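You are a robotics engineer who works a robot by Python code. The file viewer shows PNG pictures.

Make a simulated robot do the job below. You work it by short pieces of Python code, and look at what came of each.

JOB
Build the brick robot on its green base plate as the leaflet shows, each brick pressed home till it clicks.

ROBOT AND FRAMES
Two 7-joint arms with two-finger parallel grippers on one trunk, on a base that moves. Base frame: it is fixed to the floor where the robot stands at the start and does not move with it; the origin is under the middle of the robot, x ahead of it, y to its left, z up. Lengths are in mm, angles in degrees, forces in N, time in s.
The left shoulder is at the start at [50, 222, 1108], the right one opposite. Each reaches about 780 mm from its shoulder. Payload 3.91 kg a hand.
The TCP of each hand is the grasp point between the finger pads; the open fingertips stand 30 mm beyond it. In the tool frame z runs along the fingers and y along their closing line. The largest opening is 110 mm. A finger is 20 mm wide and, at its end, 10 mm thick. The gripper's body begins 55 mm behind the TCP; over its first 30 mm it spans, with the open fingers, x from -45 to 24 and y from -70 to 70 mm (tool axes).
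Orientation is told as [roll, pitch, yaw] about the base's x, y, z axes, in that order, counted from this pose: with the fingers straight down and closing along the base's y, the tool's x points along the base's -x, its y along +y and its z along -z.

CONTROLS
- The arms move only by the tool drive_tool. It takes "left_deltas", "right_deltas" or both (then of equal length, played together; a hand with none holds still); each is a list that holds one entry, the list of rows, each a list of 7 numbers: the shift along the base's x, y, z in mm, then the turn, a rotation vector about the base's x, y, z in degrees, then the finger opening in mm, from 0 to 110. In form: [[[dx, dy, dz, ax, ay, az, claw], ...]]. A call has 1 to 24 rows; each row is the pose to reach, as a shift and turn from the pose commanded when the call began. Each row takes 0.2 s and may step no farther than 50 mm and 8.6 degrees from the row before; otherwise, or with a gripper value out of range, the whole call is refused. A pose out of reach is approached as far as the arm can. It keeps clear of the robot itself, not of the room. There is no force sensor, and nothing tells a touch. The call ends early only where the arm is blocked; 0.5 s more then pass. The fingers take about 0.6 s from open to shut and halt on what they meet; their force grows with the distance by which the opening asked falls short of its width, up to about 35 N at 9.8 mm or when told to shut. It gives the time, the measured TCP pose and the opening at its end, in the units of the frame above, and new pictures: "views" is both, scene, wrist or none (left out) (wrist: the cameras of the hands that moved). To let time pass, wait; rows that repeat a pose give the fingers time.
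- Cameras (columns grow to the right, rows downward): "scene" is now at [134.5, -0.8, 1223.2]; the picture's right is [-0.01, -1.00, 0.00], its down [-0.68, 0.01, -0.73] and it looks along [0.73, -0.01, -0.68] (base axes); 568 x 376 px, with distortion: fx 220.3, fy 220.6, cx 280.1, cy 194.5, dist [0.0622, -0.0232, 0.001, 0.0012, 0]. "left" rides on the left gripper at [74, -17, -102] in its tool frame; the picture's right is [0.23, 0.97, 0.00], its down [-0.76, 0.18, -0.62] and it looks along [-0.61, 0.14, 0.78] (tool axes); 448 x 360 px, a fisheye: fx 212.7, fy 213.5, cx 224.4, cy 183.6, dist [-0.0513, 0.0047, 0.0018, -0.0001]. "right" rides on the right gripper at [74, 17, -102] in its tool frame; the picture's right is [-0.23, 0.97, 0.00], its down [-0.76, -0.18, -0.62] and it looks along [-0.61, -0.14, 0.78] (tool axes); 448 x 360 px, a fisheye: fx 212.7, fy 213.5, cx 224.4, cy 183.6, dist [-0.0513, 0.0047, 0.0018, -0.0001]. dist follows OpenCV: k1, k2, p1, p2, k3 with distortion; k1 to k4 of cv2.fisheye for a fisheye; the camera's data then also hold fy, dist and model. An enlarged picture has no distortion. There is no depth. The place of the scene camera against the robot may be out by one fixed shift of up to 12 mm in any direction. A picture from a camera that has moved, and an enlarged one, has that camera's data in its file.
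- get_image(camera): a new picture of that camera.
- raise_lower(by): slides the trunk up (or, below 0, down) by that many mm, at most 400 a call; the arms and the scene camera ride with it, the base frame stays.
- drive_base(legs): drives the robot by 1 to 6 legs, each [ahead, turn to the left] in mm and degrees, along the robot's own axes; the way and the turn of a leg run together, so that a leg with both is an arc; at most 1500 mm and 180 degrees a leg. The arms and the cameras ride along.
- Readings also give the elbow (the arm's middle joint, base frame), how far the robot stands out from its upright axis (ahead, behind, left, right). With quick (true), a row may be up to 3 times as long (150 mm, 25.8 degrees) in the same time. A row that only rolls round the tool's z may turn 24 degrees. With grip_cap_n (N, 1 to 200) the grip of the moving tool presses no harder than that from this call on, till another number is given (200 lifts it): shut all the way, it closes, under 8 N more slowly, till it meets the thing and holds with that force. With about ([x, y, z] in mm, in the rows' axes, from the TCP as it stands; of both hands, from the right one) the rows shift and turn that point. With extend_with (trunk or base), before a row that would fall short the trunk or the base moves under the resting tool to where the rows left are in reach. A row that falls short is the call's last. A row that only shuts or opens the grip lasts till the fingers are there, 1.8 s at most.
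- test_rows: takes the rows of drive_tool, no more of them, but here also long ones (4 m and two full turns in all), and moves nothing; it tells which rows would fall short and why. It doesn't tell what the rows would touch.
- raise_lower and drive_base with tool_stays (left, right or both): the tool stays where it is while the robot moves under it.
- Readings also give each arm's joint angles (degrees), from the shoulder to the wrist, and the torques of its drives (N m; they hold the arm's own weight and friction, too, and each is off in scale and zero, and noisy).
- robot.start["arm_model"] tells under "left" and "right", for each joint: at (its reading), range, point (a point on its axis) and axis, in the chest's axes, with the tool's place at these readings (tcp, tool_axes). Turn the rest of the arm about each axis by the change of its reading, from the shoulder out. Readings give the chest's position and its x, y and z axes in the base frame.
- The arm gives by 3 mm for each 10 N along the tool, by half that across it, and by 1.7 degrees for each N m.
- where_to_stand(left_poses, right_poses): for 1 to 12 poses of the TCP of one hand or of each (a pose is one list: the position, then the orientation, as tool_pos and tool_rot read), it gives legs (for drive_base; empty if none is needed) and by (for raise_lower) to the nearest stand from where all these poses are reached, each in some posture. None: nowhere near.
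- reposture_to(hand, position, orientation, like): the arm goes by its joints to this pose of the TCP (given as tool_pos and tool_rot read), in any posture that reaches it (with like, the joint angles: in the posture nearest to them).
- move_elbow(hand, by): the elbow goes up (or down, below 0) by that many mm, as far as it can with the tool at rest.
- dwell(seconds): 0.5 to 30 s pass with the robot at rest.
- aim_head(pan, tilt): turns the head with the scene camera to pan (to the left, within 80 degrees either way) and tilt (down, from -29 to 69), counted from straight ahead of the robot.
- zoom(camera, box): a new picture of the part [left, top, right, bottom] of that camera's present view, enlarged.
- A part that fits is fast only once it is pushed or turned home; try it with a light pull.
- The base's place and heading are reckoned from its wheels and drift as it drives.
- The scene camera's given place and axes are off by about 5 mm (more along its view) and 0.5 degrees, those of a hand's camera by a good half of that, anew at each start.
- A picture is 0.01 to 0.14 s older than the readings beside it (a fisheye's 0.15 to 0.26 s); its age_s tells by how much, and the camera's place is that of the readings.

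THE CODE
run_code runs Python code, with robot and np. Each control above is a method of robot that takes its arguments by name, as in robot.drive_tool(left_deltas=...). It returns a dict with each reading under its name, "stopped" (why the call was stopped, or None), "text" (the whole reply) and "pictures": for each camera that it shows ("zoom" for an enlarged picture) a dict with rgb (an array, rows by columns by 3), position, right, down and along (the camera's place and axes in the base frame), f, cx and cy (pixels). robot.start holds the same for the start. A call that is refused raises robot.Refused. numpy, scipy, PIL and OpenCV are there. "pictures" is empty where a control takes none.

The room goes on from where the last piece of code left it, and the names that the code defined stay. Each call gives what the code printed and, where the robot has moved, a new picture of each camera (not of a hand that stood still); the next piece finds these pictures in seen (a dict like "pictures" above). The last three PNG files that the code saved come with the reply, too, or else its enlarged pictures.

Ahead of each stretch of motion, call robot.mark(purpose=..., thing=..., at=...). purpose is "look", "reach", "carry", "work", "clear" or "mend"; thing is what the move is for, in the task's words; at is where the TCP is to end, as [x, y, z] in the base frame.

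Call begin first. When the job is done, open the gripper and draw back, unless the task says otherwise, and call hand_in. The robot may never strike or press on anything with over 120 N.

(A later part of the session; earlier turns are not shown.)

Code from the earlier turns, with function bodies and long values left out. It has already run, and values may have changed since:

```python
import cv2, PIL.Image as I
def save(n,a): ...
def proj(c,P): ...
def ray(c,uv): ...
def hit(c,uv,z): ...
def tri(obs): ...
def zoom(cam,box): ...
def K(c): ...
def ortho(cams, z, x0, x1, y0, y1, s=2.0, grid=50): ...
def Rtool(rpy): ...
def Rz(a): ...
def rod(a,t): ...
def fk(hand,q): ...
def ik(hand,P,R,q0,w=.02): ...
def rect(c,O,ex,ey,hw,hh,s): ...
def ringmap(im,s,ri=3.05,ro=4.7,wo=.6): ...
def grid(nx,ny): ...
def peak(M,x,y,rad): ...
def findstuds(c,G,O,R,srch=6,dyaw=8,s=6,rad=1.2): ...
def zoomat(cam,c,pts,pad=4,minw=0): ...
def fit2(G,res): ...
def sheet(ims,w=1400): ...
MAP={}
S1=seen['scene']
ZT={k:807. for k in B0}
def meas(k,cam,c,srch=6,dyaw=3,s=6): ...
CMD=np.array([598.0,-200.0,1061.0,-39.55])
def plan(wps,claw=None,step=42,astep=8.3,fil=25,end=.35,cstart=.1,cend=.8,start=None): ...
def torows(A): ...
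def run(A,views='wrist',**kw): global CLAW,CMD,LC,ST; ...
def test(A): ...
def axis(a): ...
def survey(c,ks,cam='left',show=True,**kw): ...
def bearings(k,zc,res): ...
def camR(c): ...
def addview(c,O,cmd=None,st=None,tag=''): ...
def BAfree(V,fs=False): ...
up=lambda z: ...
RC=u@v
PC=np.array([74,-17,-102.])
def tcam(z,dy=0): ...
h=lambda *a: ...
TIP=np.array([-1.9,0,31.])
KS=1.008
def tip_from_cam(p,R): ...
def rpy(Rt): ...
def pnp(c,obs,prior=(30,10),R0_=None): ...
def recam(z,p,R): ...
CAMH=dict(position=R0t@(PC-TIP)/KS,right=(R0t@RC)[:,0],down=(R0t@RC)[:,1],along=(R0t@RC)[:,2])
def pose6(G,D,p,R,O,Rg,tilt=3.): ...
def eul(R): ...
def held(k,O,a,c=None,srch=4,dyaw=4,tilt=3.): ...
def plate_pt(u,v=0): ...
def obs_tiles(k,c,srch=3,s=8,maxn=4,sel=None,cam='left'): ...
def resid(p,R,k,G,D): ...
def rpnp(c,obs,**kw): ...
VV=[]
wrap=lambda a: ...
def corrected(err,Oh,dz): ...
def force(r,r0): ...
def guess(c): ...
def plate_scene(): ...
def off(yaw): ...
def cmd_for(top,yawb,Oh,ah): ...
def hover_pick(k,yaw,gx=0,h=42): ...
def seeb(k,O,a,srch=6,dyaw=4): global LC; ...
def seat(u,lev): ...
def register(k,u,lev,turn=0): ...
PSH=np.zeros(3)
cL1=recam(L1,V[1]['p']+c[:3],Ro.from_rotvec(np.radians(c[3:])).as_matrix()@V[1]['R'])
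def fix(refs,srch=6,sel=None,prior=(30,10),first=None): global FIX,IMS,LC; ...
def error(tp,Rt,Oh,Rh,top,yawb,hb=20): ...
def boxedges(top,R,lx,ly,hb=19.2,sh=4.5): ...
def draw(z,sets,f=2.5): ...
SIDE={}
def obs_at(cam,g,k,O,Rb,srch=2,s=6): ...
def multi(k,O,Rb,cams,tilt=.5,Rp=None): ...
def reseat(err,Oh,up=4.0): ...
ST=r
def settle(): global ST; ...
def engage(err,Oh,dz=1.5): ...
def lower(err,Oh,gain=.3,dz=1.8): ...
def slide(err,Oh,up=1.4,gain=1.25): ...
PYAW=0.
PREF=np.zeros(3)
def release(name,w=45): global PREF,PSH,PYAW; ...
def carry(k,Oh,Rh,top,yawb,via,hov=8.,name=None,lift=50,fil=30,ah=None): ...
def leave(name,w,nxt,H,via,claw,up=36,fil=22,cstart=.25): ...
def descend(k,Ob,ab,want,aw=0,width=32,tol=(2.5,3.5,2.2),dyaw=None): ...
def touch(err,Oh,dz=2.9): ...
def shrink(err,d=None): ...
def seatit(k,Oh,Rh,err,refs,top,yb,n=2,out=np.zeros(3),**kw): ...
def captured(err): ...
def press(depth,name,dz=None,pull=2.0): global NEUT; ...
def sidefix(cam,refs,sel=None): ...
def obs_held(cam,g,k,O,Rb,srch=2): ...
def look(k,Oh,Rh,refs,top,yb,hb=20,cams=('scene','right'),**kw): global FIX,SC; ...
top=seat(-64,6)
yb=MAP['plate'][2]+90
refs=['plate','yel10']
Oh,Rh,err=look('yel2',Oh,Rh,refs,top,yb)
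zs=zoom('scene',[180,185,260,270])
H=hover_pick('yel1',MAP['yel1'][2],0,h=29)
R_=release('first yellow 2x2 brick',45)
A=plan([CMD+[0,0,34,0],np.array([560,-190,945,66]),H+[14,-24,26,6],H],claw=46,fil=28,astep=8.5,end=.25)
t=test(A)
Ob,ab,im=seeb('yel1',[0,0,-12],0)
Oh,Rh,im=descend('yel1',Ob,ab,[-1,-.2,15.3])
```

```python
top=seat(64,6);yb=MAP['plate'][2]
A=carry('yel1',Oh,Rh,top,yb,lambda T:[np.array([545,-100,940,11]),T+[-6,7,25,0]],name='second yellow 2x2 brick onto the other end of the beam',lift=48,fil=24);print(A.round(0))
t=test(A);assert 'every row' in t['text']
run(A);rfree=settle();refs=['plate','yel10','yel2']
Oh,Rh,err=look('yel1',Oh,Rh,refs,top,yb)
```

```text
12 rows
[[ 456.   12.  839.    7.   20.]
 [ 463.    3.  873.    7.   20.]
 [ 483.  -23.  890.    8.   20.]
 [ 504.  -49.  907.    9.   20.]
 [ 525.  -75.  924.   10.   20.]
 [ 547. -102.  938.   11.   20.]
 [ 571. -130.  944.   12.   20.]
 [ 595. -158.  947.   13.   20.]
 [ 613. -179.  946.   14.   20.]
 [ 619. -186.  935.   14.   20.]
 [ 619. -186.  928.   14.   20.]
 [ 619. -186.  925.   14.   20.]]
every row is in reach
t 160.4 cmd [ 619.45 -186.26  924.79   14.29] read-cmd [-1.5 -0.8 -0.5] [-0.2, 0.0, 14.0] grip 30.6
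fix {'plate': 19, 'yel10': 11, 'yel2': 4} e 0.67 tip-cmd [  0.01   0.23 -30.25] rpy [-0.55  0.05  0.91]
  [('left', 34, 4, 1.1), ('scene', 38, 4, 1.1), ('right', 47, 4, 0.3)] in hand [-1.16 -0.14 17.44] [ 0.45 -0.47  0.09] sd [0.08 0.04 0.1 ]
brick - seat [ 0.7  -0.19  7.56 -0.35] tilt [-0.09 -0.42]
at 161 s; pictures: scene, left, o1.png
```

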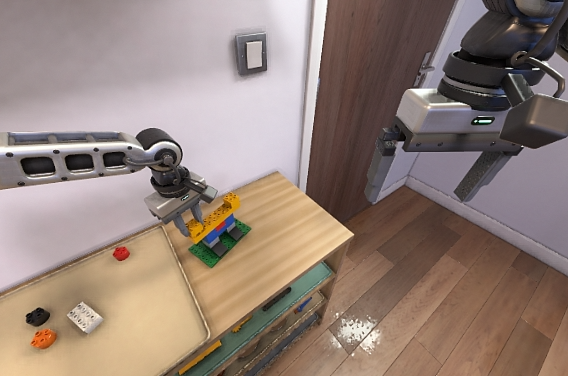

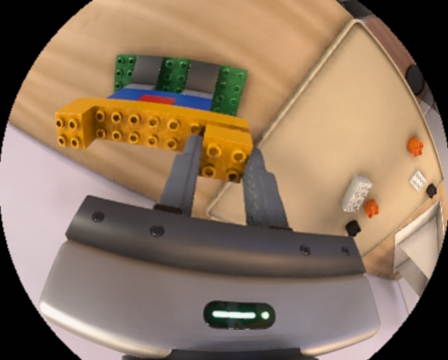

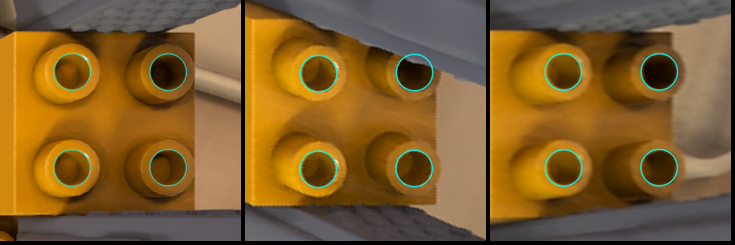

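```python
Oh,Rh,err=seatit('yel1',Oh,Rh,err,refs,top,yb,n=2)
assert captured(err)
r=press(9.0,'the second yellow 2x2 brick')
Oh,Rh,err=look('yel1',Oh,Rh,refs,top,yb)
zs=zoom('scene',[175,185,260,275]);save('o1.png',up(zs))
```

```text
t 161.9 cmd [ 619.02 -186.14  920.07   14.54] read-cmd [-0.7 -0.5  0.9] [0.0, 0.0, 14.5] grip 30.6
fix {'plate': 19, 'yel10': 10, 'yel2': 4} e 0.83 tip-cmd [ -0.08   0.39 -29.68] rpy [-0.52  0.04  1.29]
  [('left', 33, 4, 1.1), ('scene', 39, 4, 0.6), ('right', 47, 4, 0.4)] in hand [-1.16 -0.16 17.4 ] [ 0.39 -0.45 -0.  ] sd [0.08 0.04 0.09]
brick - seat [0.2  0.04 3.34 0.19] tilt [-0.13 -0.42]
captured True [-0.2  1.7  3.8]
t 163.2 cmd [ 619.02 -186.14  908.04   14.54] read-cmd [-1.8 -0.7  9.7] [-0.1, -0.1, 14.5] grip 30.6
force [-0.7  8.1 24.6]
t 164.2 cmd [ 619.02 -186.14  919.04   14.54] read-cmd [-1.1 -0.3 -0.3] [0.1, 0.0, 14.5] grip 30.6
force [-0.1  3.3  0.6]
fix {'plate': 18, 'yel10': 10, 'yel2': 4} e 0.77 tip-cmd [ -0.11   0.33 -32.04] rpy [-0.56 -0.14  1.37]
  [('left', 32, 4, 1.1), ('scene', 39, 4, 0.7), ('right', 47, 4, 0.8)] in hand [-1.1  -0.15 17.27] [ 0.4  -0.47 -0.01] sd [0.08 0.04 0.09]
brick - seat [ 0.2   0.02 -0.16  0.26] tilt [-0.16 -0.62]
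at 165 s; pictures: scene, left, o1.png
```

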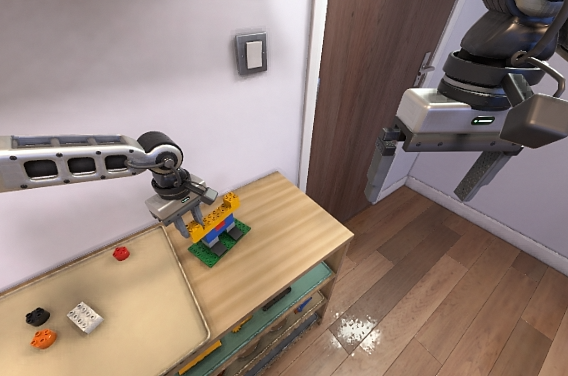

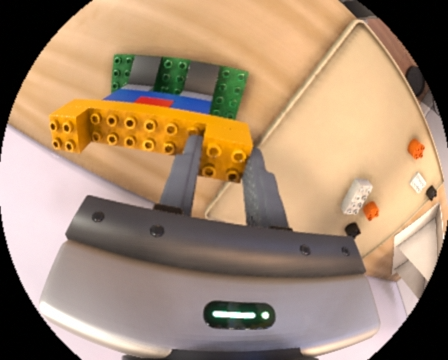

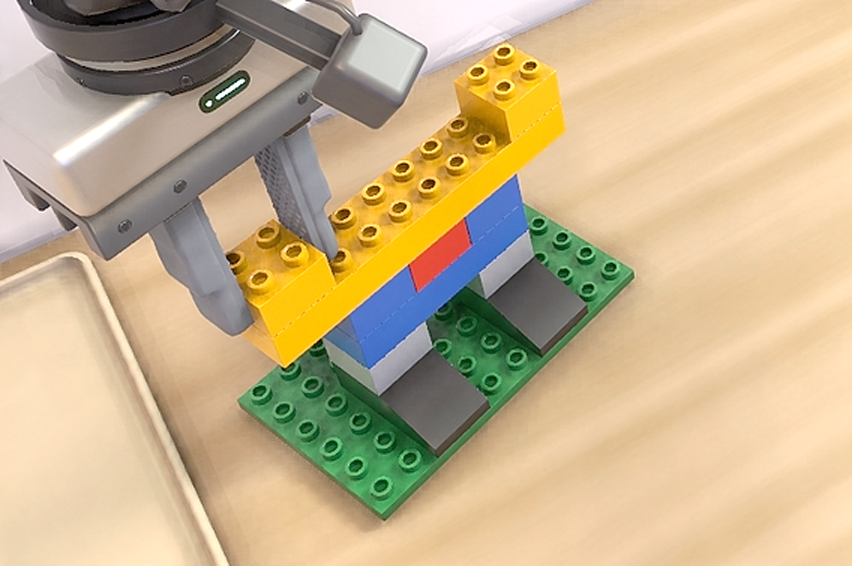

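```python
register('yel1',64,6)
gs=recam(robot.get_image(camera='scene')['pictures']['scene'],*SIDE['scene'])
a=zoom('scene',[255,140,430,250]);a2=zoom('scene',[222,22,282,82]);Rr=robot.get_image(camera='right')['pictures']['right'];b=zoom('right',[160,130,440,260]);
c_=zoom('left',[0,100,448,260])
save('o1.png',sheet([up(a),up(a2)],1800));save('o2.png',up(b))
save('o3.png',ortho([cL1],779.5,700,900,-500,200,2,20))
```

```text
at 165 s; pictures: o1.png, o2.png, o3.png
```

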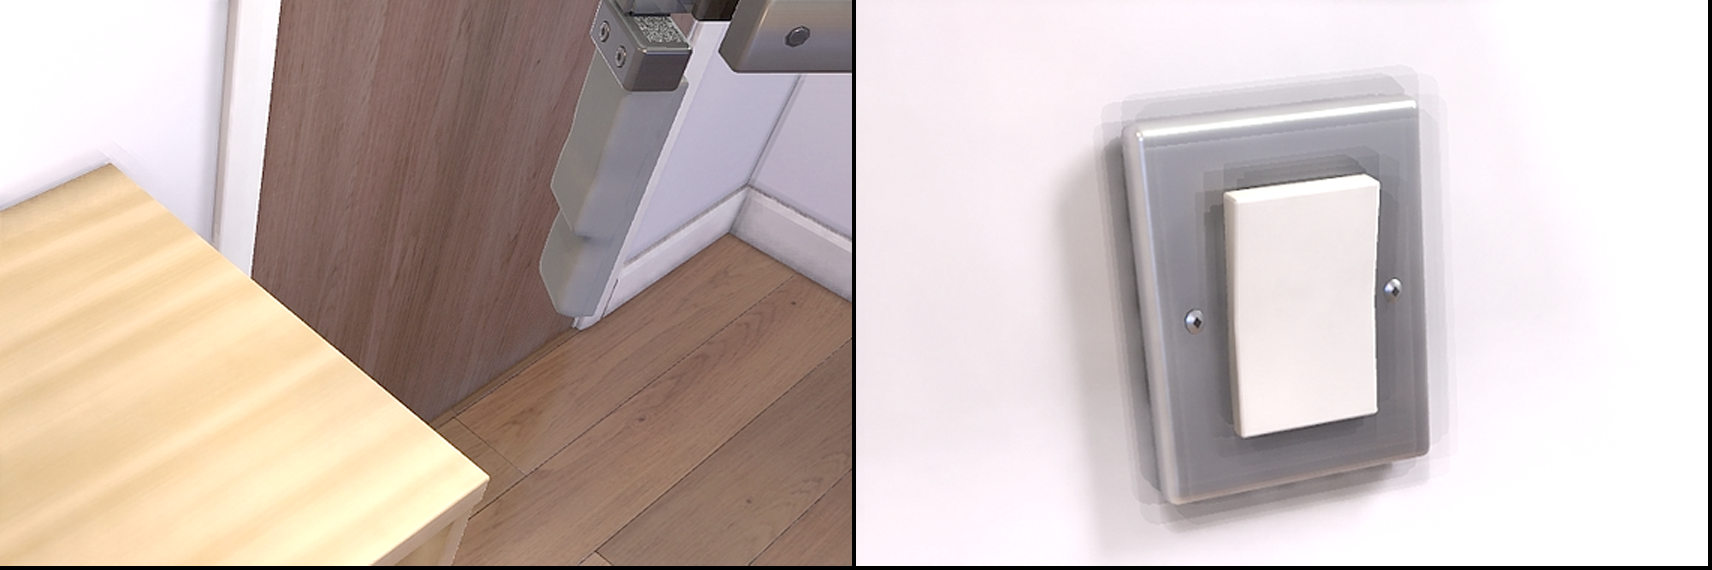

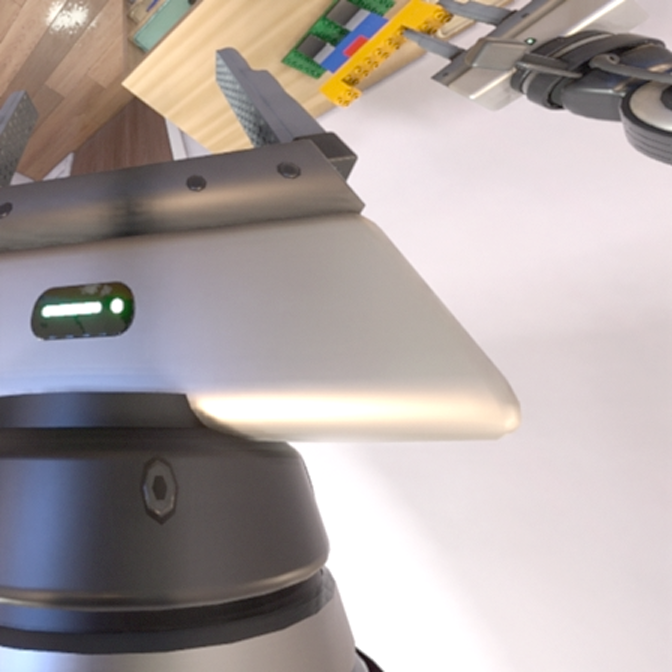

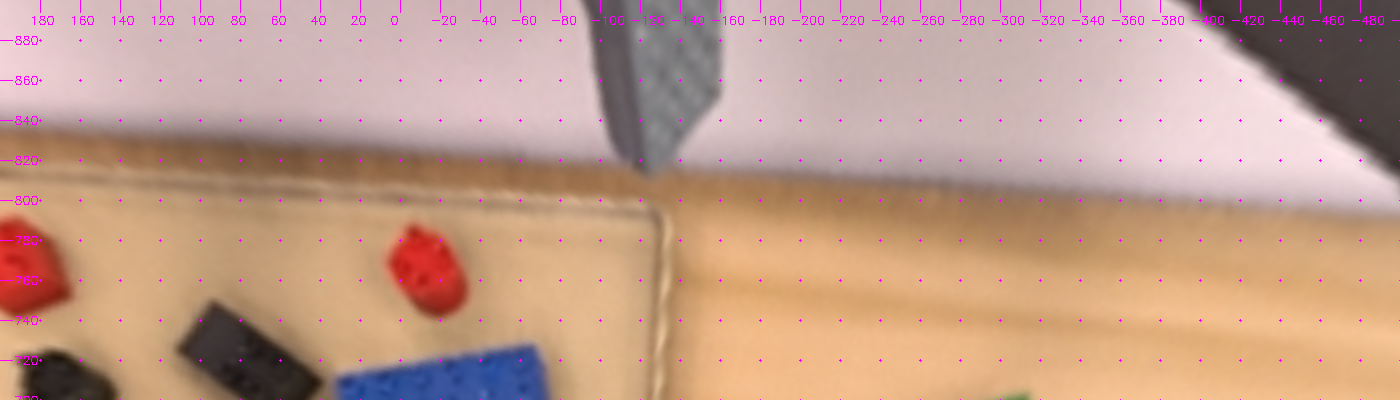

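```python
h=lambda *a:(np.array(a,float)+.5)/1.5-.5
ca=dict(a,position=a['position']+[0,0,-8])
for nm,p_,z in (('skirt',(610,314),0),('skirt',(729,236),0),('door',(500,378),0),('shelf corner',(109,164),779.5),('shelf front',(489,479),779.5)):
    P_=hit(ca,h(*p_),z)[0];print(nm,P_.round(0),'behind the back edge line by',round(P_[0]-(824.5+.0637*P_[1]),1))
save('o1.png',cv2.resize(S1['rgb'][0:40,220:280],None,fx=12,fy=12,interpolation=cv2.INTER_CUBIC))
for yaw in (-3.5,5,10):
    Hh=hover_pick('greyR',yaw,-4,h=29);A=plan([CMD+[0,0,32,0],Hh+[-30,-40,30,0],Hh,Hh-[0,0,29,0]]);test(A)
```

```text
skirt [  707. -1634.     0.] behind the back edge line by -13.1
skirt [  679. -1988.     0.] behind the back edge line by -18.5
door [  740. -1365.     0.] behind the back edge line by 2.7
shelf corner [ 783. -588.  780.] behind the back edge line by -3.6
shelf front [ 386. -561.  780.] behind the back edge line by -402.3
left hand would fall short: row 14, 15 (row 14: joint 7 at its end (1 is at the shoulder); short by 26.0 mm and 0.0 degrees; another posture of the arm reaches the last pose; with extend_with the robot looks for a place from which the rows are in reach)
every row is in reach
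every row is in reach
at 165 s; pictures: scene, o1.png
```

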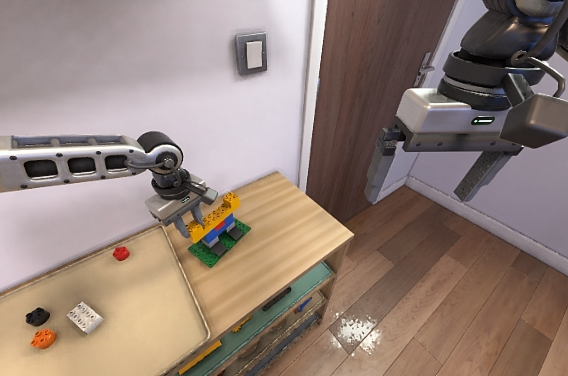

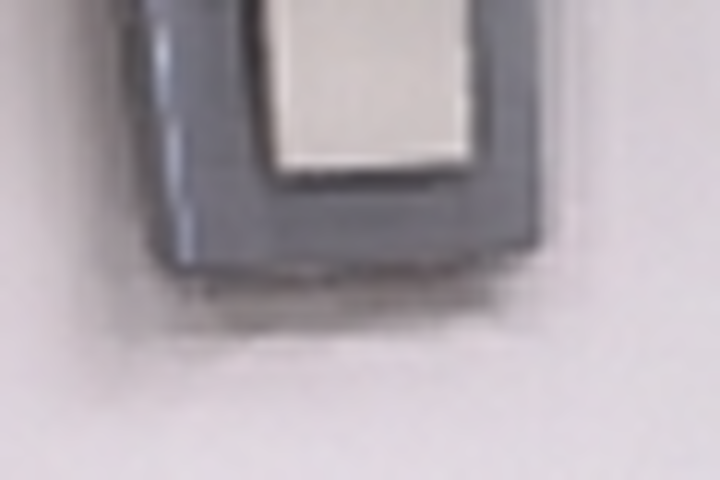

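```python
H=hover_pick('greyR',8,-4.5,h=29);print(H)
leave('second yellow 2x2 brick',44,'grey round brick',H,[np.array([650,-110,945,13]),H+[-26,-36,28,0]],41,up=32,fil=26)
print(ST['left_joint angles'],ST['stands out'])
aw=MAP['greyR'][2]-8
Ob,ab,im=seeb('greyR',[4.5,0,-12],aw)
zc=dict(zoom('left',[150,90,320,220]),**CAMH)
save('o1.png',sheet([im,ortho([zc],Ob[2]-13.2,-30,60,-50,50,6,10)]))
```

```text
[775.57728801 278.84892691 848.44749016   8.        ]
PSH [ 0.7 -0.2  0. ] 1.38
t 165.3 cmd [ 619.02 -186.14  917.24   14.54] read-cmd [-1.  -0.7  1. ] [0.0, 0.0, 14.5] grip 44.6
15 rows
every row is in reach
t 168.9 cmd [775.58 278.85 848.45   8.  ] read-cmd [-1.3 -0.2 -0.3] [-0.1, -0.1, 8.2] grip 41.8
[75.6, 80.2, -117.2, 52.9, -64.0, 56.4, -167.3] [404.0, 293.0, 722.0, 497.0]
held greyR 4 [  4.16   0.54 -11.6 ] [ 0.09 -0.34 33.83] e 0.37 sd [0.17 0.04 0.32 0.29 0.29 0.13]
at 169 s; pictures: scene, left, o1.png
```

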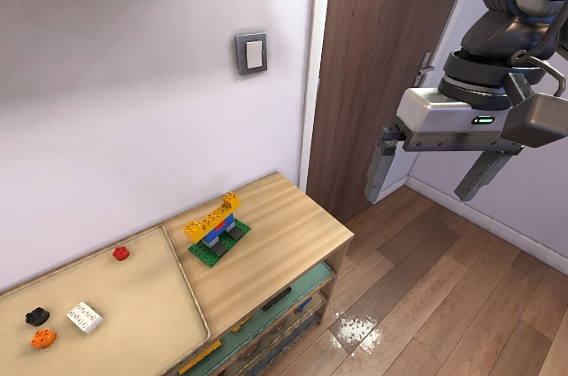

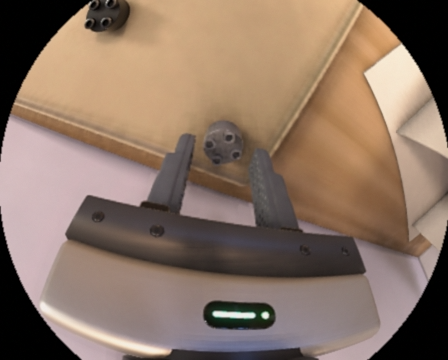

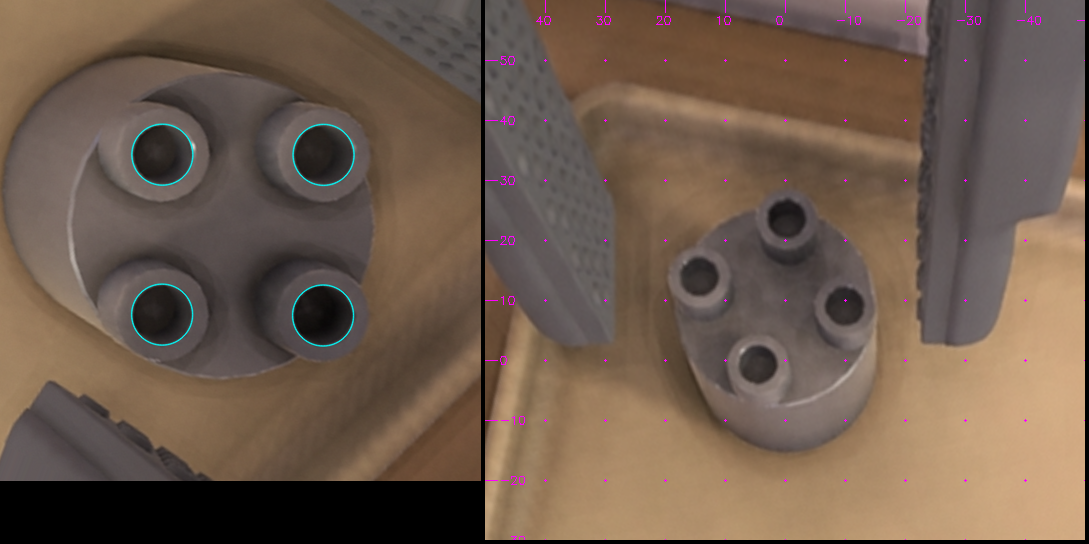

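```python
Oh,Rh,im=descend('greyR',Ob,ab,[2.5,-.2,16.2],dyaw=0)
top=seat(0,6);yb=MAP['plate'][2]
A=carry('greyR',Oh,Rh,top,yb,lambda T:[np.array([690,10,925,-3]),np.array([648,-125,958,-12]),T+[2,8,32,0]],name='grey round brick onto the middle of the beam',lift=45,fil=26)
A[0,3]=CMD[3];A[1,3]=CMD[3];print(A.round(0))
t=test(A);assert 'every row' in t['text']
run(A);rfree=settle();refs=['plate','yel10','yel2','yel1']
Oh,Rh,err=look('greyR',Oh,Rh,refs,top,yb)
```

```text
t 170.5 cmd [777.13 279.82 820.43   8.  ] read-cmd [-2.2 -0.   0.2] [-0.1, 0.0, 7.7] grip 41.8
held greyR 4 [ 3.05 -1.38 15.8 ] [-0.16 -0.74 34.05] e 0.56 sd [0.14 0.03 0.22 0.23 0.25 0.1 ]
t 171.5 cmd [777.13 279.82 820.43   8.  ] read-cmd [-2.3  0.1 -0. ] [-0.1, 0.0, 7.7] grip 30.4
held greyR 4 [ 3.27 -0.06 15.82] [-0.07 -0.72 33.81] e 0.68 sd [0.15 0.03 0.22 0.27 0.27 0.11]
18 rows
[[ 777.  280.  841.    8.   20.]
 [ 770.  257.  870.    8.   20.]
 [ 757.  218.  879.    5.   20.]
 [ 745.  180.  888.    3.   20.]
 [ 732.  141.  896.    2.   20.]
 [ 720.  103.  905.    0.   20.]
 [ 707.   64.  913.   -1.   20.]
 [ 695.   25.  922.   -2.   20.]
 [ 683.  -13.  931.   -5.   20.]
 [ 671.  -52.  940.   -7.   20.]
 [ 659.  -91.  950.  -10.   20.]
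 [ 648. -130.  957.  -12.   20.]
 [ 642. -171.  958.  -15.   20.]
 [ 636. -212.  958.  -18.   20.]
 [ 632. -241.  951.  -19.   20.]
 [ 631. -248.  936.  -20.   20.]
 [ 631. -248.  929.  -20.   20.]
 [ 631. -248.  926.  -20.   20.]]
every row is in reach
t 176.1 cmd [ 630.79 -248.13  926.11  -19.54] read-cmd [-0.8  1.3 -0.2] [-0.1, 0.1, -19.7] grip 30.4
fix {'plate': 17, 'yel10': 4, 'yel2': 4, 'yel1': 4} e 0.98 tip-cmd [  1.14   1.6  -29.78] rpy [-0.48 -0.06  1.29]
  [('left', 29, 4, 1.0), ('scene', 36, 4, 0.6), ('right', 44, 2, 1.1)] in hand [ 2.72 -0.23 16.42] [ 0.22 -0.07 33.64] sd [0.09 0.03 0.11]
brick - seat [-0.62  0.19  8.38 -0.23] tilt [-0.21  0.16]
at 177 s; pictures: scene, left, o1.png
```

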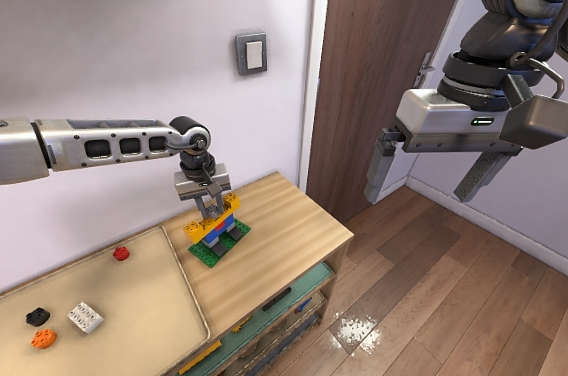

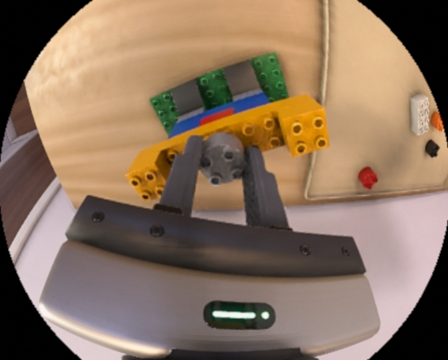

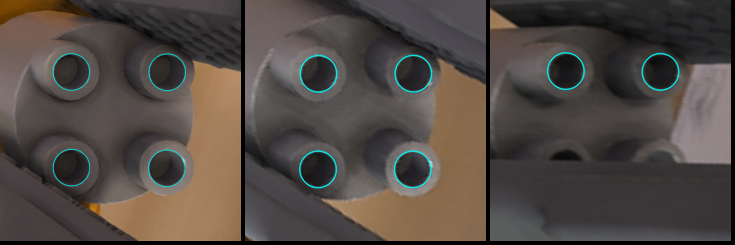

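```python
Oh,Rh,err=seatit('greyR',Oh,Rh,err,refs,top,yb,n=2)
assert captured(err)
r=press(9.0,'the grey round brick')
Oh,Rh,err=look('greyR',Oh,Rh,refs,top,yb)
zs=zoom('scene',[175,185,260,275]);save('o1.png',up(zs))
```

```text
t 177.7 cmd [ 631.17 -248.25  920.57  -19.38] read-cmd [-1.6  1.1  0.5] [-0.1, 0.0, -19.7] grip 30.4
fix {'plate': 18, 'yel10': 4, 'yel2': 2, 'yel1': 4} e 1.11 tip-cmd [  1.43   1.47 -29.09] rpy [-0.52 -0.16  1.17]
  [('left', 28, 4, 0.5), ('scene', 35, 4, 0.9), ('right', 43, 2, 0.5)] in hand [ 2.84 -0.21 16.26] [ 0.15 -0.12 33.66] sd [0.09 0.03 0.1 ]
brick - seat [ 0.21 -0.1   3.34 -0.19] tilt [-0.36  0.04]
captured True [ 1.4 -1.6  1.8]
t 179.1 cmd [ 631.17 -248.25  909.17  -19.38] read-cmd [-1.8  1.6  9.4] [-0.1, -0.2, -19.6] grip 30.4
force [-1.5  7.8 23.6]
t 180.0 cmd [ 631.17 -248.25  920.17  -19.38] read-cmd [-0.4 -0.1 -1.1] [0.1, 0.0, -19.7] grip 30.4
force [-0.   1.4 -1.1]
fix {'plate': 18, 'yel10': 3, 'yel2': 1, 'yel1': 4} e 0.97 tip-cmd [  1.44   1.42 -32.2 ] rpy [-0.47 -0.24  1.29]
  [('left', 26, 4, 0.5), ('scene', 35, 4, 0.9), ('right', 41, 2, 0.6)] in hand [ 2.83 -0.2  16.27] [ 0.14 -0.11 33.64] sd [0.09 0.03 0.1 ]
brick - seat [ 0.21 -0.13 -0.17 -0.1 ] tilt [-0.39 -0.04]
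at 180 s; pictures: scene, left, o1.png
```

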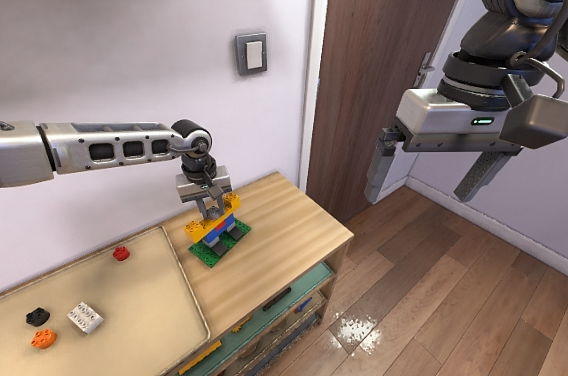

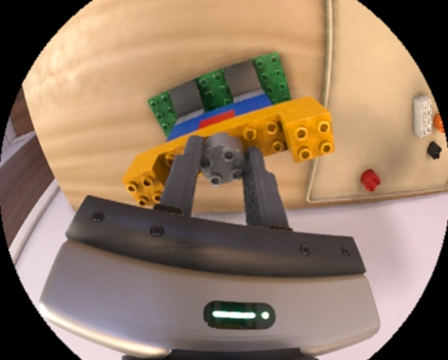

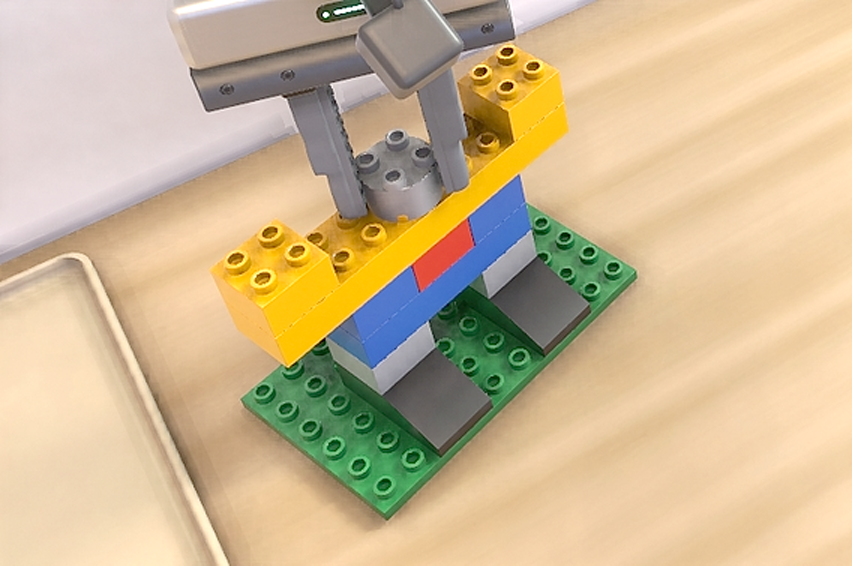

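```python
register('greyR',0,6)
H=hover_pick('or2',10,0,h=29)
leave('grey round brick',43,'first orange round brick',H,[np.array([634,-115,953,-8]),H+[0,-26,32,-1]],45,up=34,fil=26)
Ob,ab,im=seeb('or2',[0,0,-12],MAP['or2'][2]-10)
Oh,Rh,im=descend('or2',Ob,ab,[0,-.2,17],dyaw=0)
top=seat(-64,7);yb=MAP['plate'][2];ah=eul(Rh)[2];print(ah)
A=carry('or2',Oh,Rh,top,yb,lambda T:[np.array([640,-100,962,34]),T+[-1,8,27,-.5]],name='first orange round brick onto a yellow brick',lift=50,fil=26);print(A.round(0))
t=test(A);assert 'every row' in t['text']
run(A);rfree=settle();refs=['plate','yel10','greyR','yel1']
Oh,Rh,err=look('or2',Oh,Rh,refs,top,yb)
```

```text
PSH [-1.1 -0.4  0. ] 1.29
t 181.1 cmd [ 631.17 -248.25  918.37  -19.38] read-cmd [-1.4 -0.6  0.2] [0.0, -0.1, -19.7] grip 42.8
13 rows
every row is in reach
t 184.2 cmd [638.95 145.54 848.45  10.  ] read-cmd [-1.7  2.2 -0.2] [-0.1, -0.3, 9.9] grip 44.5
held or2 4 [ -1.05  -1.42 -11.25] [  0.18   0.02 -38.47] e 0.16 sd [0.14 0.03 0.27 0.27 0.26 0.11]
t 185.7 cmd [638.13 144.15 819.98  10.  ] read-cmd [-1.5  0.3  1. ] [-0.1, -0.3, 9.9] grip 44.5
held or2 4 [ 0.86  0.55 16.61] [  0.45  -0.17 -38.44] e 0.39 sd [0.14 0.04 0.22 0.22 0.24 0.1 ]
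t 186.7 cmd [638.13 144.15 819.98  10.  ] read-cmd [-1.2 -0.1  1.1] [0.0, -0.3, 9.9] grip 30.8
held or2 4 [ 1.09  0.03 16.35] [  0.23  -0.73 -38.25] e 0.63 sd [0.16 0.04 0.25 0.24 0.26 0.11]
-38.246275677754156
16 rows
[[ 638.  144.  841.   11.   20.]
 [ 638.  127.  876.   13.   20.]
 [ 639.   89.  891.   17.   20.]
 [ 639.   50.  905.   20.   20.]
 [ 639.   11.  920.   24.   20.]
 [ 639.  -27.  935.   27.   20.]
 [ 640.  -66.  949.   31.   20.]
 [ 640. -106.  961.   35.   20.]
 [ 642. -147.  964.   38.   20.]
 [ 643. -188.  966.   42.   20.]
 [ 644. -229.  968.   46.   20.]
 [ 646. -271.  970.   49.   20.]
 [ 647. -301.  968.   52.   20.]
 [ 648. -311.  955.   53.   20.]
 [ 648. -311.  948.   53.   20.]
 [ 648. -311.  945.   53.   20.]]
every row is in reach
t 190.7 cmd [ 648.02 -310.63  944.78   52.61] read-cmd [-0.6 -0.1 -0.2] [-0.2, 0.0, 52.5] grip 30.8
fix {'plate': 5, 'yel10': 1, 'yel1': 1} e 0.71 tip-cmd [  4.34  -3.2  -31.42] rpy [ 0.92 -1.48  1.77]
  [('left', 7, 4, 0.8), ('scene', 40, 1, 11.5), ('right', 47, 1, 0.2)] in hand [ 1.26  0.1  16.03] [  0.17  -0.57 -38.4 ] sd [0.08 0.08 0.09]
brick - seat [ 1.6  -1.12  6.36  0.71] tilt [ 0.93 -0.52]
at 191 s; pictures: scene, left, o1.png
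```

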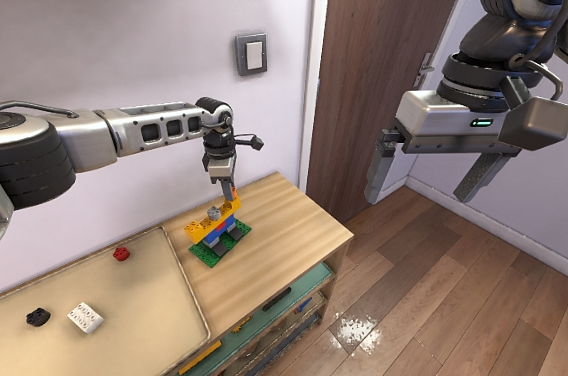

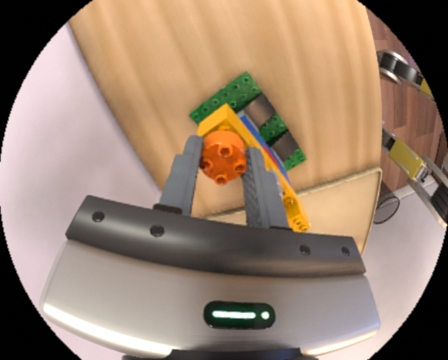

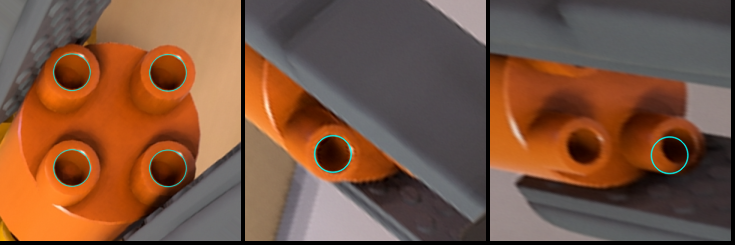

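```python
def guess(c):
    # from the commanded pose and the plate's last known shift
    real=CMD[:3]+off(CMD[3])-PSH;tp=PREF+Rz(PYAW)@(real-PREF);tp[2]=np.clip(ST['left_tool_pos'][2]-CMD[2],-.3,30)+CMD[2]-30.2
    if GUESS is not None and np.abs(GUESS[0]-CMD).max()<25: tp=GUESS[1]+np.r_[CMD[:2]-GUESS[0][:2],0];tp[2]=GUESS[1][2]+np.clip(CMD[2]-GUESS[0][2],-4,4)
    Rt=Rtool([-.35,0,CMD[3]+PYAW]);return recam(c,tp-Rt@(TIP-PC)/KS,Rt@RC)
GUESS=None
def fix(refs,srch=5,sel=None,prior=(4,.3),first=None):
    global LC,FIX,IMS,GUESS
    LC=robot.get_image(camera='left')['pictures']['left'];g=guess(LC);g0=g
    for it,sr in enumerate((srch,2)):
        obs={};IMS=[]
        for k in refs:
            o=obs_tiles(k,g,srch=sr,sel=(sel or {}).get(k),s=8 if it else 5,maxn=4 if it else 6)
            if o: obs[k]=o[:2];IMS+=o[2]
        # the shift most of the detections agree on
        E={}
        for k,(G,D) in obs.items():
            Pw=G@Rz(MAP[k][2]).T+[MAP[k][0],MAP[k][1],ZT[k]];d=D@camR(g).T;E[k]=(g['position']+d*((ZT[k]-g['position'][2])/d[:,2])[:,None]-Pw)[:,:2]
        Ea=np.concatenate(list(E.values()));thr=1.6 if it==0 else .7
        m=Ea[(np.linalg.norm(Ea[:,None]-Ea[None],axis=2)<thr*.6).sum(1).argmax()]
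        obs={k:(G[np.linalg.norm(E[k]-m,axis=1)<thr],D[np.linalg.norm(E[k]-m,axis=1)<thr]) for k,(G,D) in obs.items() if (np.linalg.norm(E[k]-m,axis=1)<thr).any()}
        p,R,e,obs=rpnp(dict(g0,position=g['position']-np.r_[m,0]),obs,prior=prior);g=recam(LC,p,R)
    tp,Rt=tip_from_cam(p,R);FIX=(tp,Rt,obs);GUESS=(CMD.copy(),tp)
    print('fix',{k:len(v[0]) for k,v in obs.items()},'e',round(e,2),'tip-cmd',(tp-CMD[:3]).round(2),'rpy',wrap(rpy(Rt)-[0,0,CMD[3]]).round(2))
    VV.append((CMD.copy(),p,R,LC['position'].copy(),camR(LC)))
    return tp,Rt
Oh,Rh,err=look('or2',np.array([.9,0,16.6]),Rh,refs,top,yb)
save('o2.png',cv2.resize(sheet(IMS,2200),None,fx=.55,fy=.55,interpolation=cv2.INTER_AREA))
```

```text
fix {'plate': 16, 'yel10': 2, 'greyR': 1, 'yel1': 2} e 0.52 tip-cmd [  3.77   0.85 -29.93] rpy [-0.47  0.08  1.62]
  [('left', 21, 4, 0.7), ('scene', 40, 1, 0.5), ('right', 48, 2, 0.8)] in hand [ 0.63 -0.05 16.99] [ -0.21  -0.13 -38.32] sd [0.05 0.05 0.08]
brick - seat [-0.03 -0.03  8.21  0.27] tilt [-0.62 -0.35]
at 191 s; pictures: o1.png, o2.png
```

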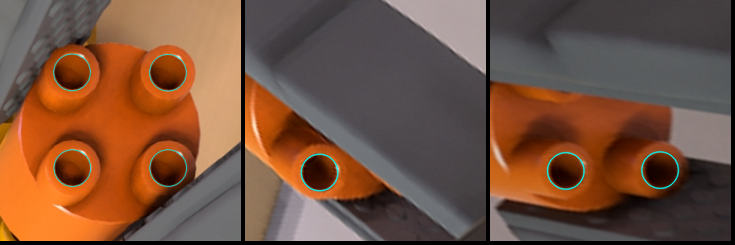

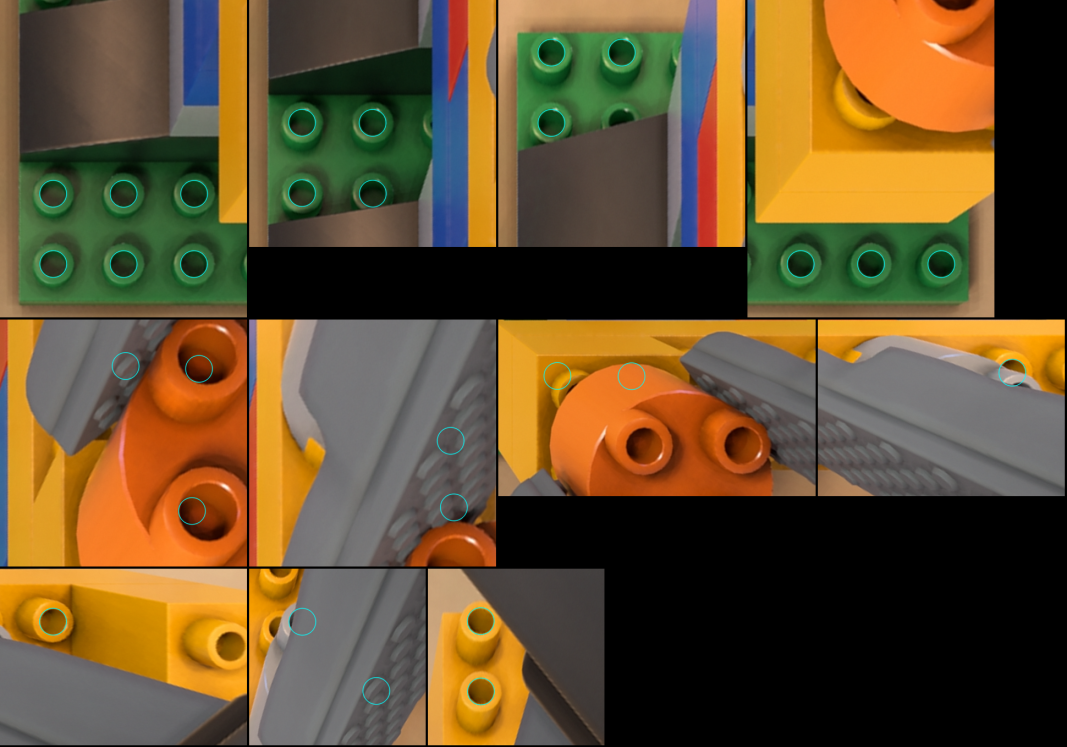

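```python
_fs=findstuds
def findstuds(*a,**k):
    res,im=_fs(*a,**k);return [r for r in res if r[2]>.9],im
Oh,Rh,err=seatit('or2',Oh,Rh,err,refs,top,yb,n=2)
assert captured(err)
r=press(9.0,'the first orange round brick')
Oh,Rh,err=look('or2',Oh,Rh,refs,top,yb)
zs=zoom('scene',[175,175,265,275]);save('o1.png',up(zs))
```

```text
t 192.1 cmd [ 648.04 -310.61  939.4    52.42] read-cmd [-1.2  0.5  1.1] [-0.2, 0.1, 52.4] grip 30.8
fix {'plate': 16, 'yel10': 2, 'greyR': 1, 'yel1': 2} e 0.49 tip-cmd [  3.85   1.17 -29.2 ] rpy [-0.5   0.07  1.66]
  [('left', 21, 4, 0.7), ('scene', 39, 1, 0.6), ('right', 47, 2, 1.1)] in hand [ 0.57 -0.07 17.08] [ -0.36  -0.14 -38.36] sd [0.05 0.05 0.08]
brick - seat [0.07 0.23 3.67 0.07] tilt [-0.8 -0.4]
captured True [1.2 0.3 2.2]
t 193.5 cmd [ 648.04 -310.61  927.55   52.42] read-cmd [-1.4 -0.2  9.3] [-0.4, 0.1, 52.5] grip 30.8
force [ 1.8  4.  20.3]
t 194.4 cmd [ 648.04 -310.61  938.55   52.42] read-cmd [-1.6  0.5 -0.7] [-0.3, 0.3, 52.5] grip 30.8
force [-0.5  0.5 -1.5]
fix {'plate': 16, 'yel10': 2, 'yel1': 1} e 0.53 tip-cmd [  3.92   0.87 -31.59] rpy [-0.06 -0.19  1.62]
  [('left', 19, 4, 0.8), ('scene', 39, 1, 0.3), ('right', 48, 2, 0.9)] in hand [ 0.69 -0.04 16.9 ] [ -0.17  -0.19 -38.33] sd [0.06 0.05 0.08]
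brick - seat [0.17 0.13 0.23 0.06] tilt [-0.1  -0.36]
at 195 s; pictures: scene, left, o1.png
```

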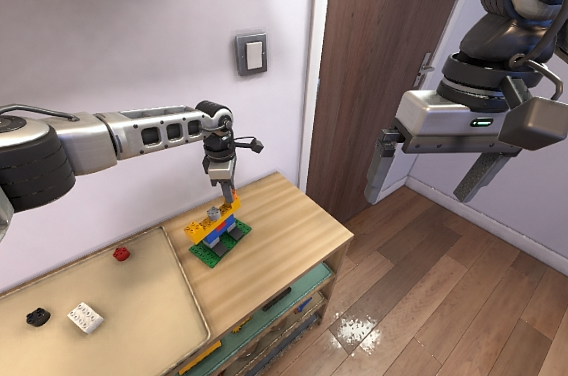

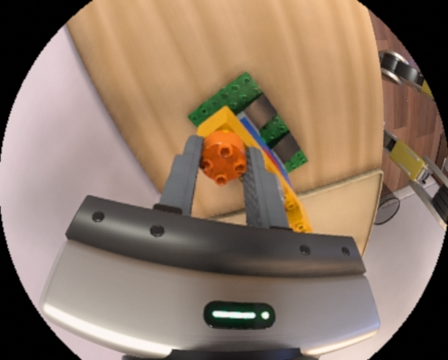

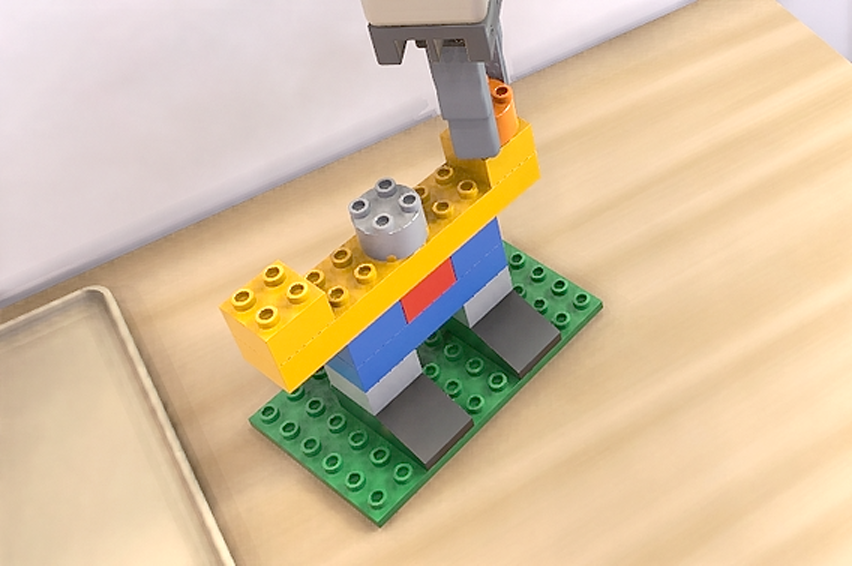

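```python
register('or2',-64,7)
def leave(*a,**k):
    global GUESS
    GUESS=None;return _leave(*a,**k)
def _leave(name,w,nxt,H,via,claw,up=36,fil=22,cstart=.25):
    R_=release(name,w);run(R_,views='none')
    robot.mark(purpose='reach',thing=nxt,at=(H[:3]-[0,0,25]).tolist())
    A=plan([CMD+[0,0,up,0]]+via+[H],claw=claw,fil=fil,astep=8.5,cstart=cstart,end=.25);print(len(A),'rows')
    t=test(A);assert 'every row' in t['text']
    run(A);return settle()
H=hover_pick('or1',MAP['or1'][2],0,h=29)
leave('first orange round brick',44,'second orange round brick',H,[np.array([575,-140,966,49]),H+[10,-26,28,0]],45,up=34,fil=26)
Ob,ab,im=seeb('or1',[0,0,-12],0)
Oh,Rh,im=descend('or1',Ob,ab,[0,-.2,17],dyaw=0)
top=seat(64,7);yb=MAP['plate'][2]
A=carry('or1',Oh,Rh,top,yb,lambda T:[np.array([580,-90,958,24]),T+[-3,8,27,.5]],name='second orange round brick onto the other yellow brick',lift=46,fil=24);print(A.round(0))
t=test(A);assert 'every row' in t['text']
run(A);rfree=settle();refs=['plate','yel10','greyR','or2']
Oh,Rh,err=look('or1',Oh,Rh,refs,top,yb)
```

```text
PSH [-2.8 -1.4  0. ] 1.62
t 195.7 cmd [ 648.04 -310.61  936.75   52.42] read-cmd [-1.9  0.5  0. ] [0.2, 0.1, 52.4] grip 43.7
14 rows
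every row is in reach
t 198.9 cmd [488.17 122.81 848.45  44.46] read-cmd [-3.   2.1  0.2] [-0.1, -0.1, 44.7] grip 43.7
held or1 4 [ -0.1   -1.82 -12.15] [ 0.13 -0.18  0.04] e 0.36 sd [0.16 0.04 0.31 0.28 0.28 0.13]
t 200.4 cmd [489.25 121.57 819.06  44.46] read-cmd [-2.  -0.1 -0.3] [-0.1, 0.0, 44.1] grip 43.7
held or1 4 [ 1.21  1.01 17.62] [ 0.15 -0.29  0.03] e 0.36 sd [0.13 0.04 0.2  0.22 0.23 0.1 ]
t 201.4 cmd [489.25 121.57 819.06  44.46] read-cmd [-3.2 -0.7 -0.3] [-0.2, 0.1, 44.1] grip 30.3
held or1 4 [ 1.29 -0.17 17.86] [-0.06 -0.51  0.08] e 0.51 sd [0.14 0.04 0.21 0.23 0.24 0.11]
13 rows
[[ 489.  122.  840.   44.   20.]
 [ 497.  103.  873.   42.   20.]
 [ 512.   68.  889.   38.   20.]
 [ 527.   33.  904.   35.   20.]
 [ 543.   -3.  920.   32.   20.]
 [ 558.  -38.  935.   29.   20.]
 [ 573.  -73.  951.   25.   20.]
 [ 588. -111.  961.   22.   20.]
 [ 602. -149.  966.   18.   20.]
 [ 613. -178.  966.   15.   20.]
 [ 617. -187.  953.   14.   20.]
 [ 617. -187.  946.   14.   20.]
 [ 617. -187.  943.   14.   20.]]
every row is in reach
t 204.9 cmd [ 616.74 -186.88  943.27   13.95] read-cmd [-2.  -0.4  1.4] [0.1, -0.1, 13.7] grip 30.3
fix {'plate': 17, 'yel10': 7, 'greyR': 4, 'or2': 4} e 0.91 tip-cmd [  0.2   -0.68 -29.81] rpy [-0.4  -0.14  1.21]
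  [('left', 32, 4, 1.1), ('scene', 39, 4, 0.7), ('right', 46, 4, 0.4)] in hand [ 0.96 -0.27 18.39] [ 0.29 -0.37  0.21] sd [0.09 0.04 0.1 ]
brick - seat [ 0.21 -1.34  8.24 -0.26] tilt [-0.1  -0.51]
at 205 s; pictures: scene, left, o1.png
```

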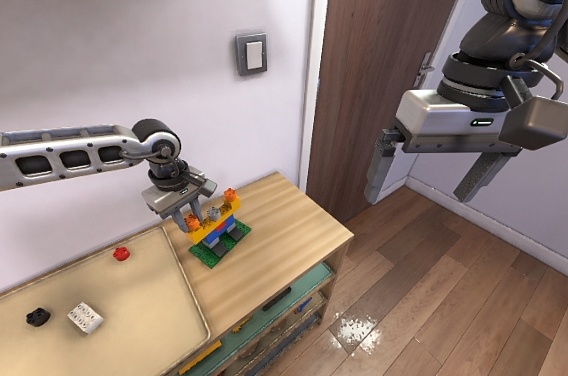

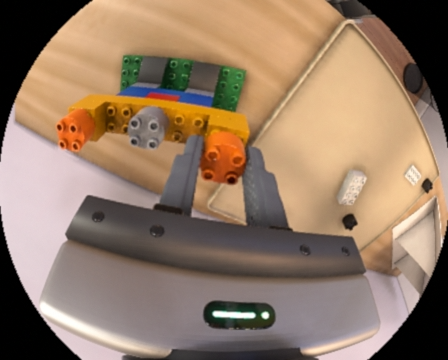

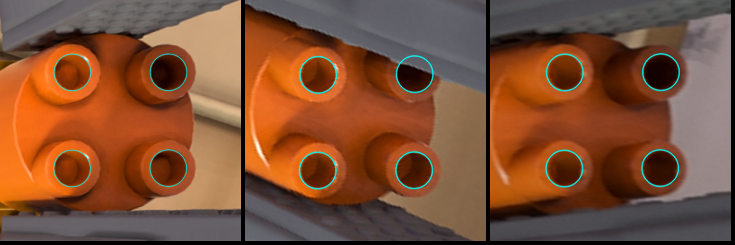

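```python
Oh,Rh,err=seatit('or1',Oh,Rh,err,refs,top,yb,n=2)
assert captured(err)
r=press(9.0,'the second orange round brick')
Oh,Rh,err=look('or1',Oh,Rh,refs,top,yb)
zs=zoom('scene',[170,175,260,275]);save('o1.png',up(zs))
```

```text
t 206.2 cmd [ 616.61 -186.05  937.86   14.13] read-cmd [-1.9 -0.7  0.6] [-0.2, -0.2, 14.2] grip 30.3
fix {'plate': 17, 'yel10': 7, 'greyR': 4, 'or2': 3} e 0.87 tip-cmd [  0.09  -0.18 -29.19] rpy [-0.4  -0.17  1.47]
  [('left', 31, 4, 0.9), ('scene', 39, 4, 0.7), ('right', 42, 4, 0.6)] in hand [ 1.04 -0.25 18.25] [ 0.28 -0.39  0.18] sd [0.08 0.04 0.09]
brick - seat [0.06 0.05 3.31 0.15] tilt [-0.12 -0.56]
captured True [-0.7  2.5  4.7]
t 207.6 cmd [ 616.61 -186.05  926.38   14.13] read-cmd [-0.9  0.6  9.9] [-0.3, -0.2, 14.2] grip 30.3
force [-2.6  9.5 23.1]
t 208.6 cmd [ 616.61 -186.05  937.38   14.13] read-cmd [-1.1 -0.2 -0.4] [0.2, -0.1, 14.2] grip 30.3
force [-0.7  2.8 -0.2]
fix {'plate': 17, 'yel10': 7, 'greyR': 4, 'or2': 3} e 1.0 tip-cmd [  0.13  -0.14 -32.14] rpy [-0.72 -0.16  1.48]
  [('left', 31, 4, 1.2), ('scene', 38, 4, 0.8), ('right', 44, 4, 0.8)] in hand [ 0.91 -0.28 18.47] [ 0.29 -0.33  0.22] sd [0.09 0.04 0.1 ]
brick - seat [-0.02  0.    0.08  0.2 ] tilt [-0.42 -0.49]
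at 209 s; pictures: scene, left, o1.png
```

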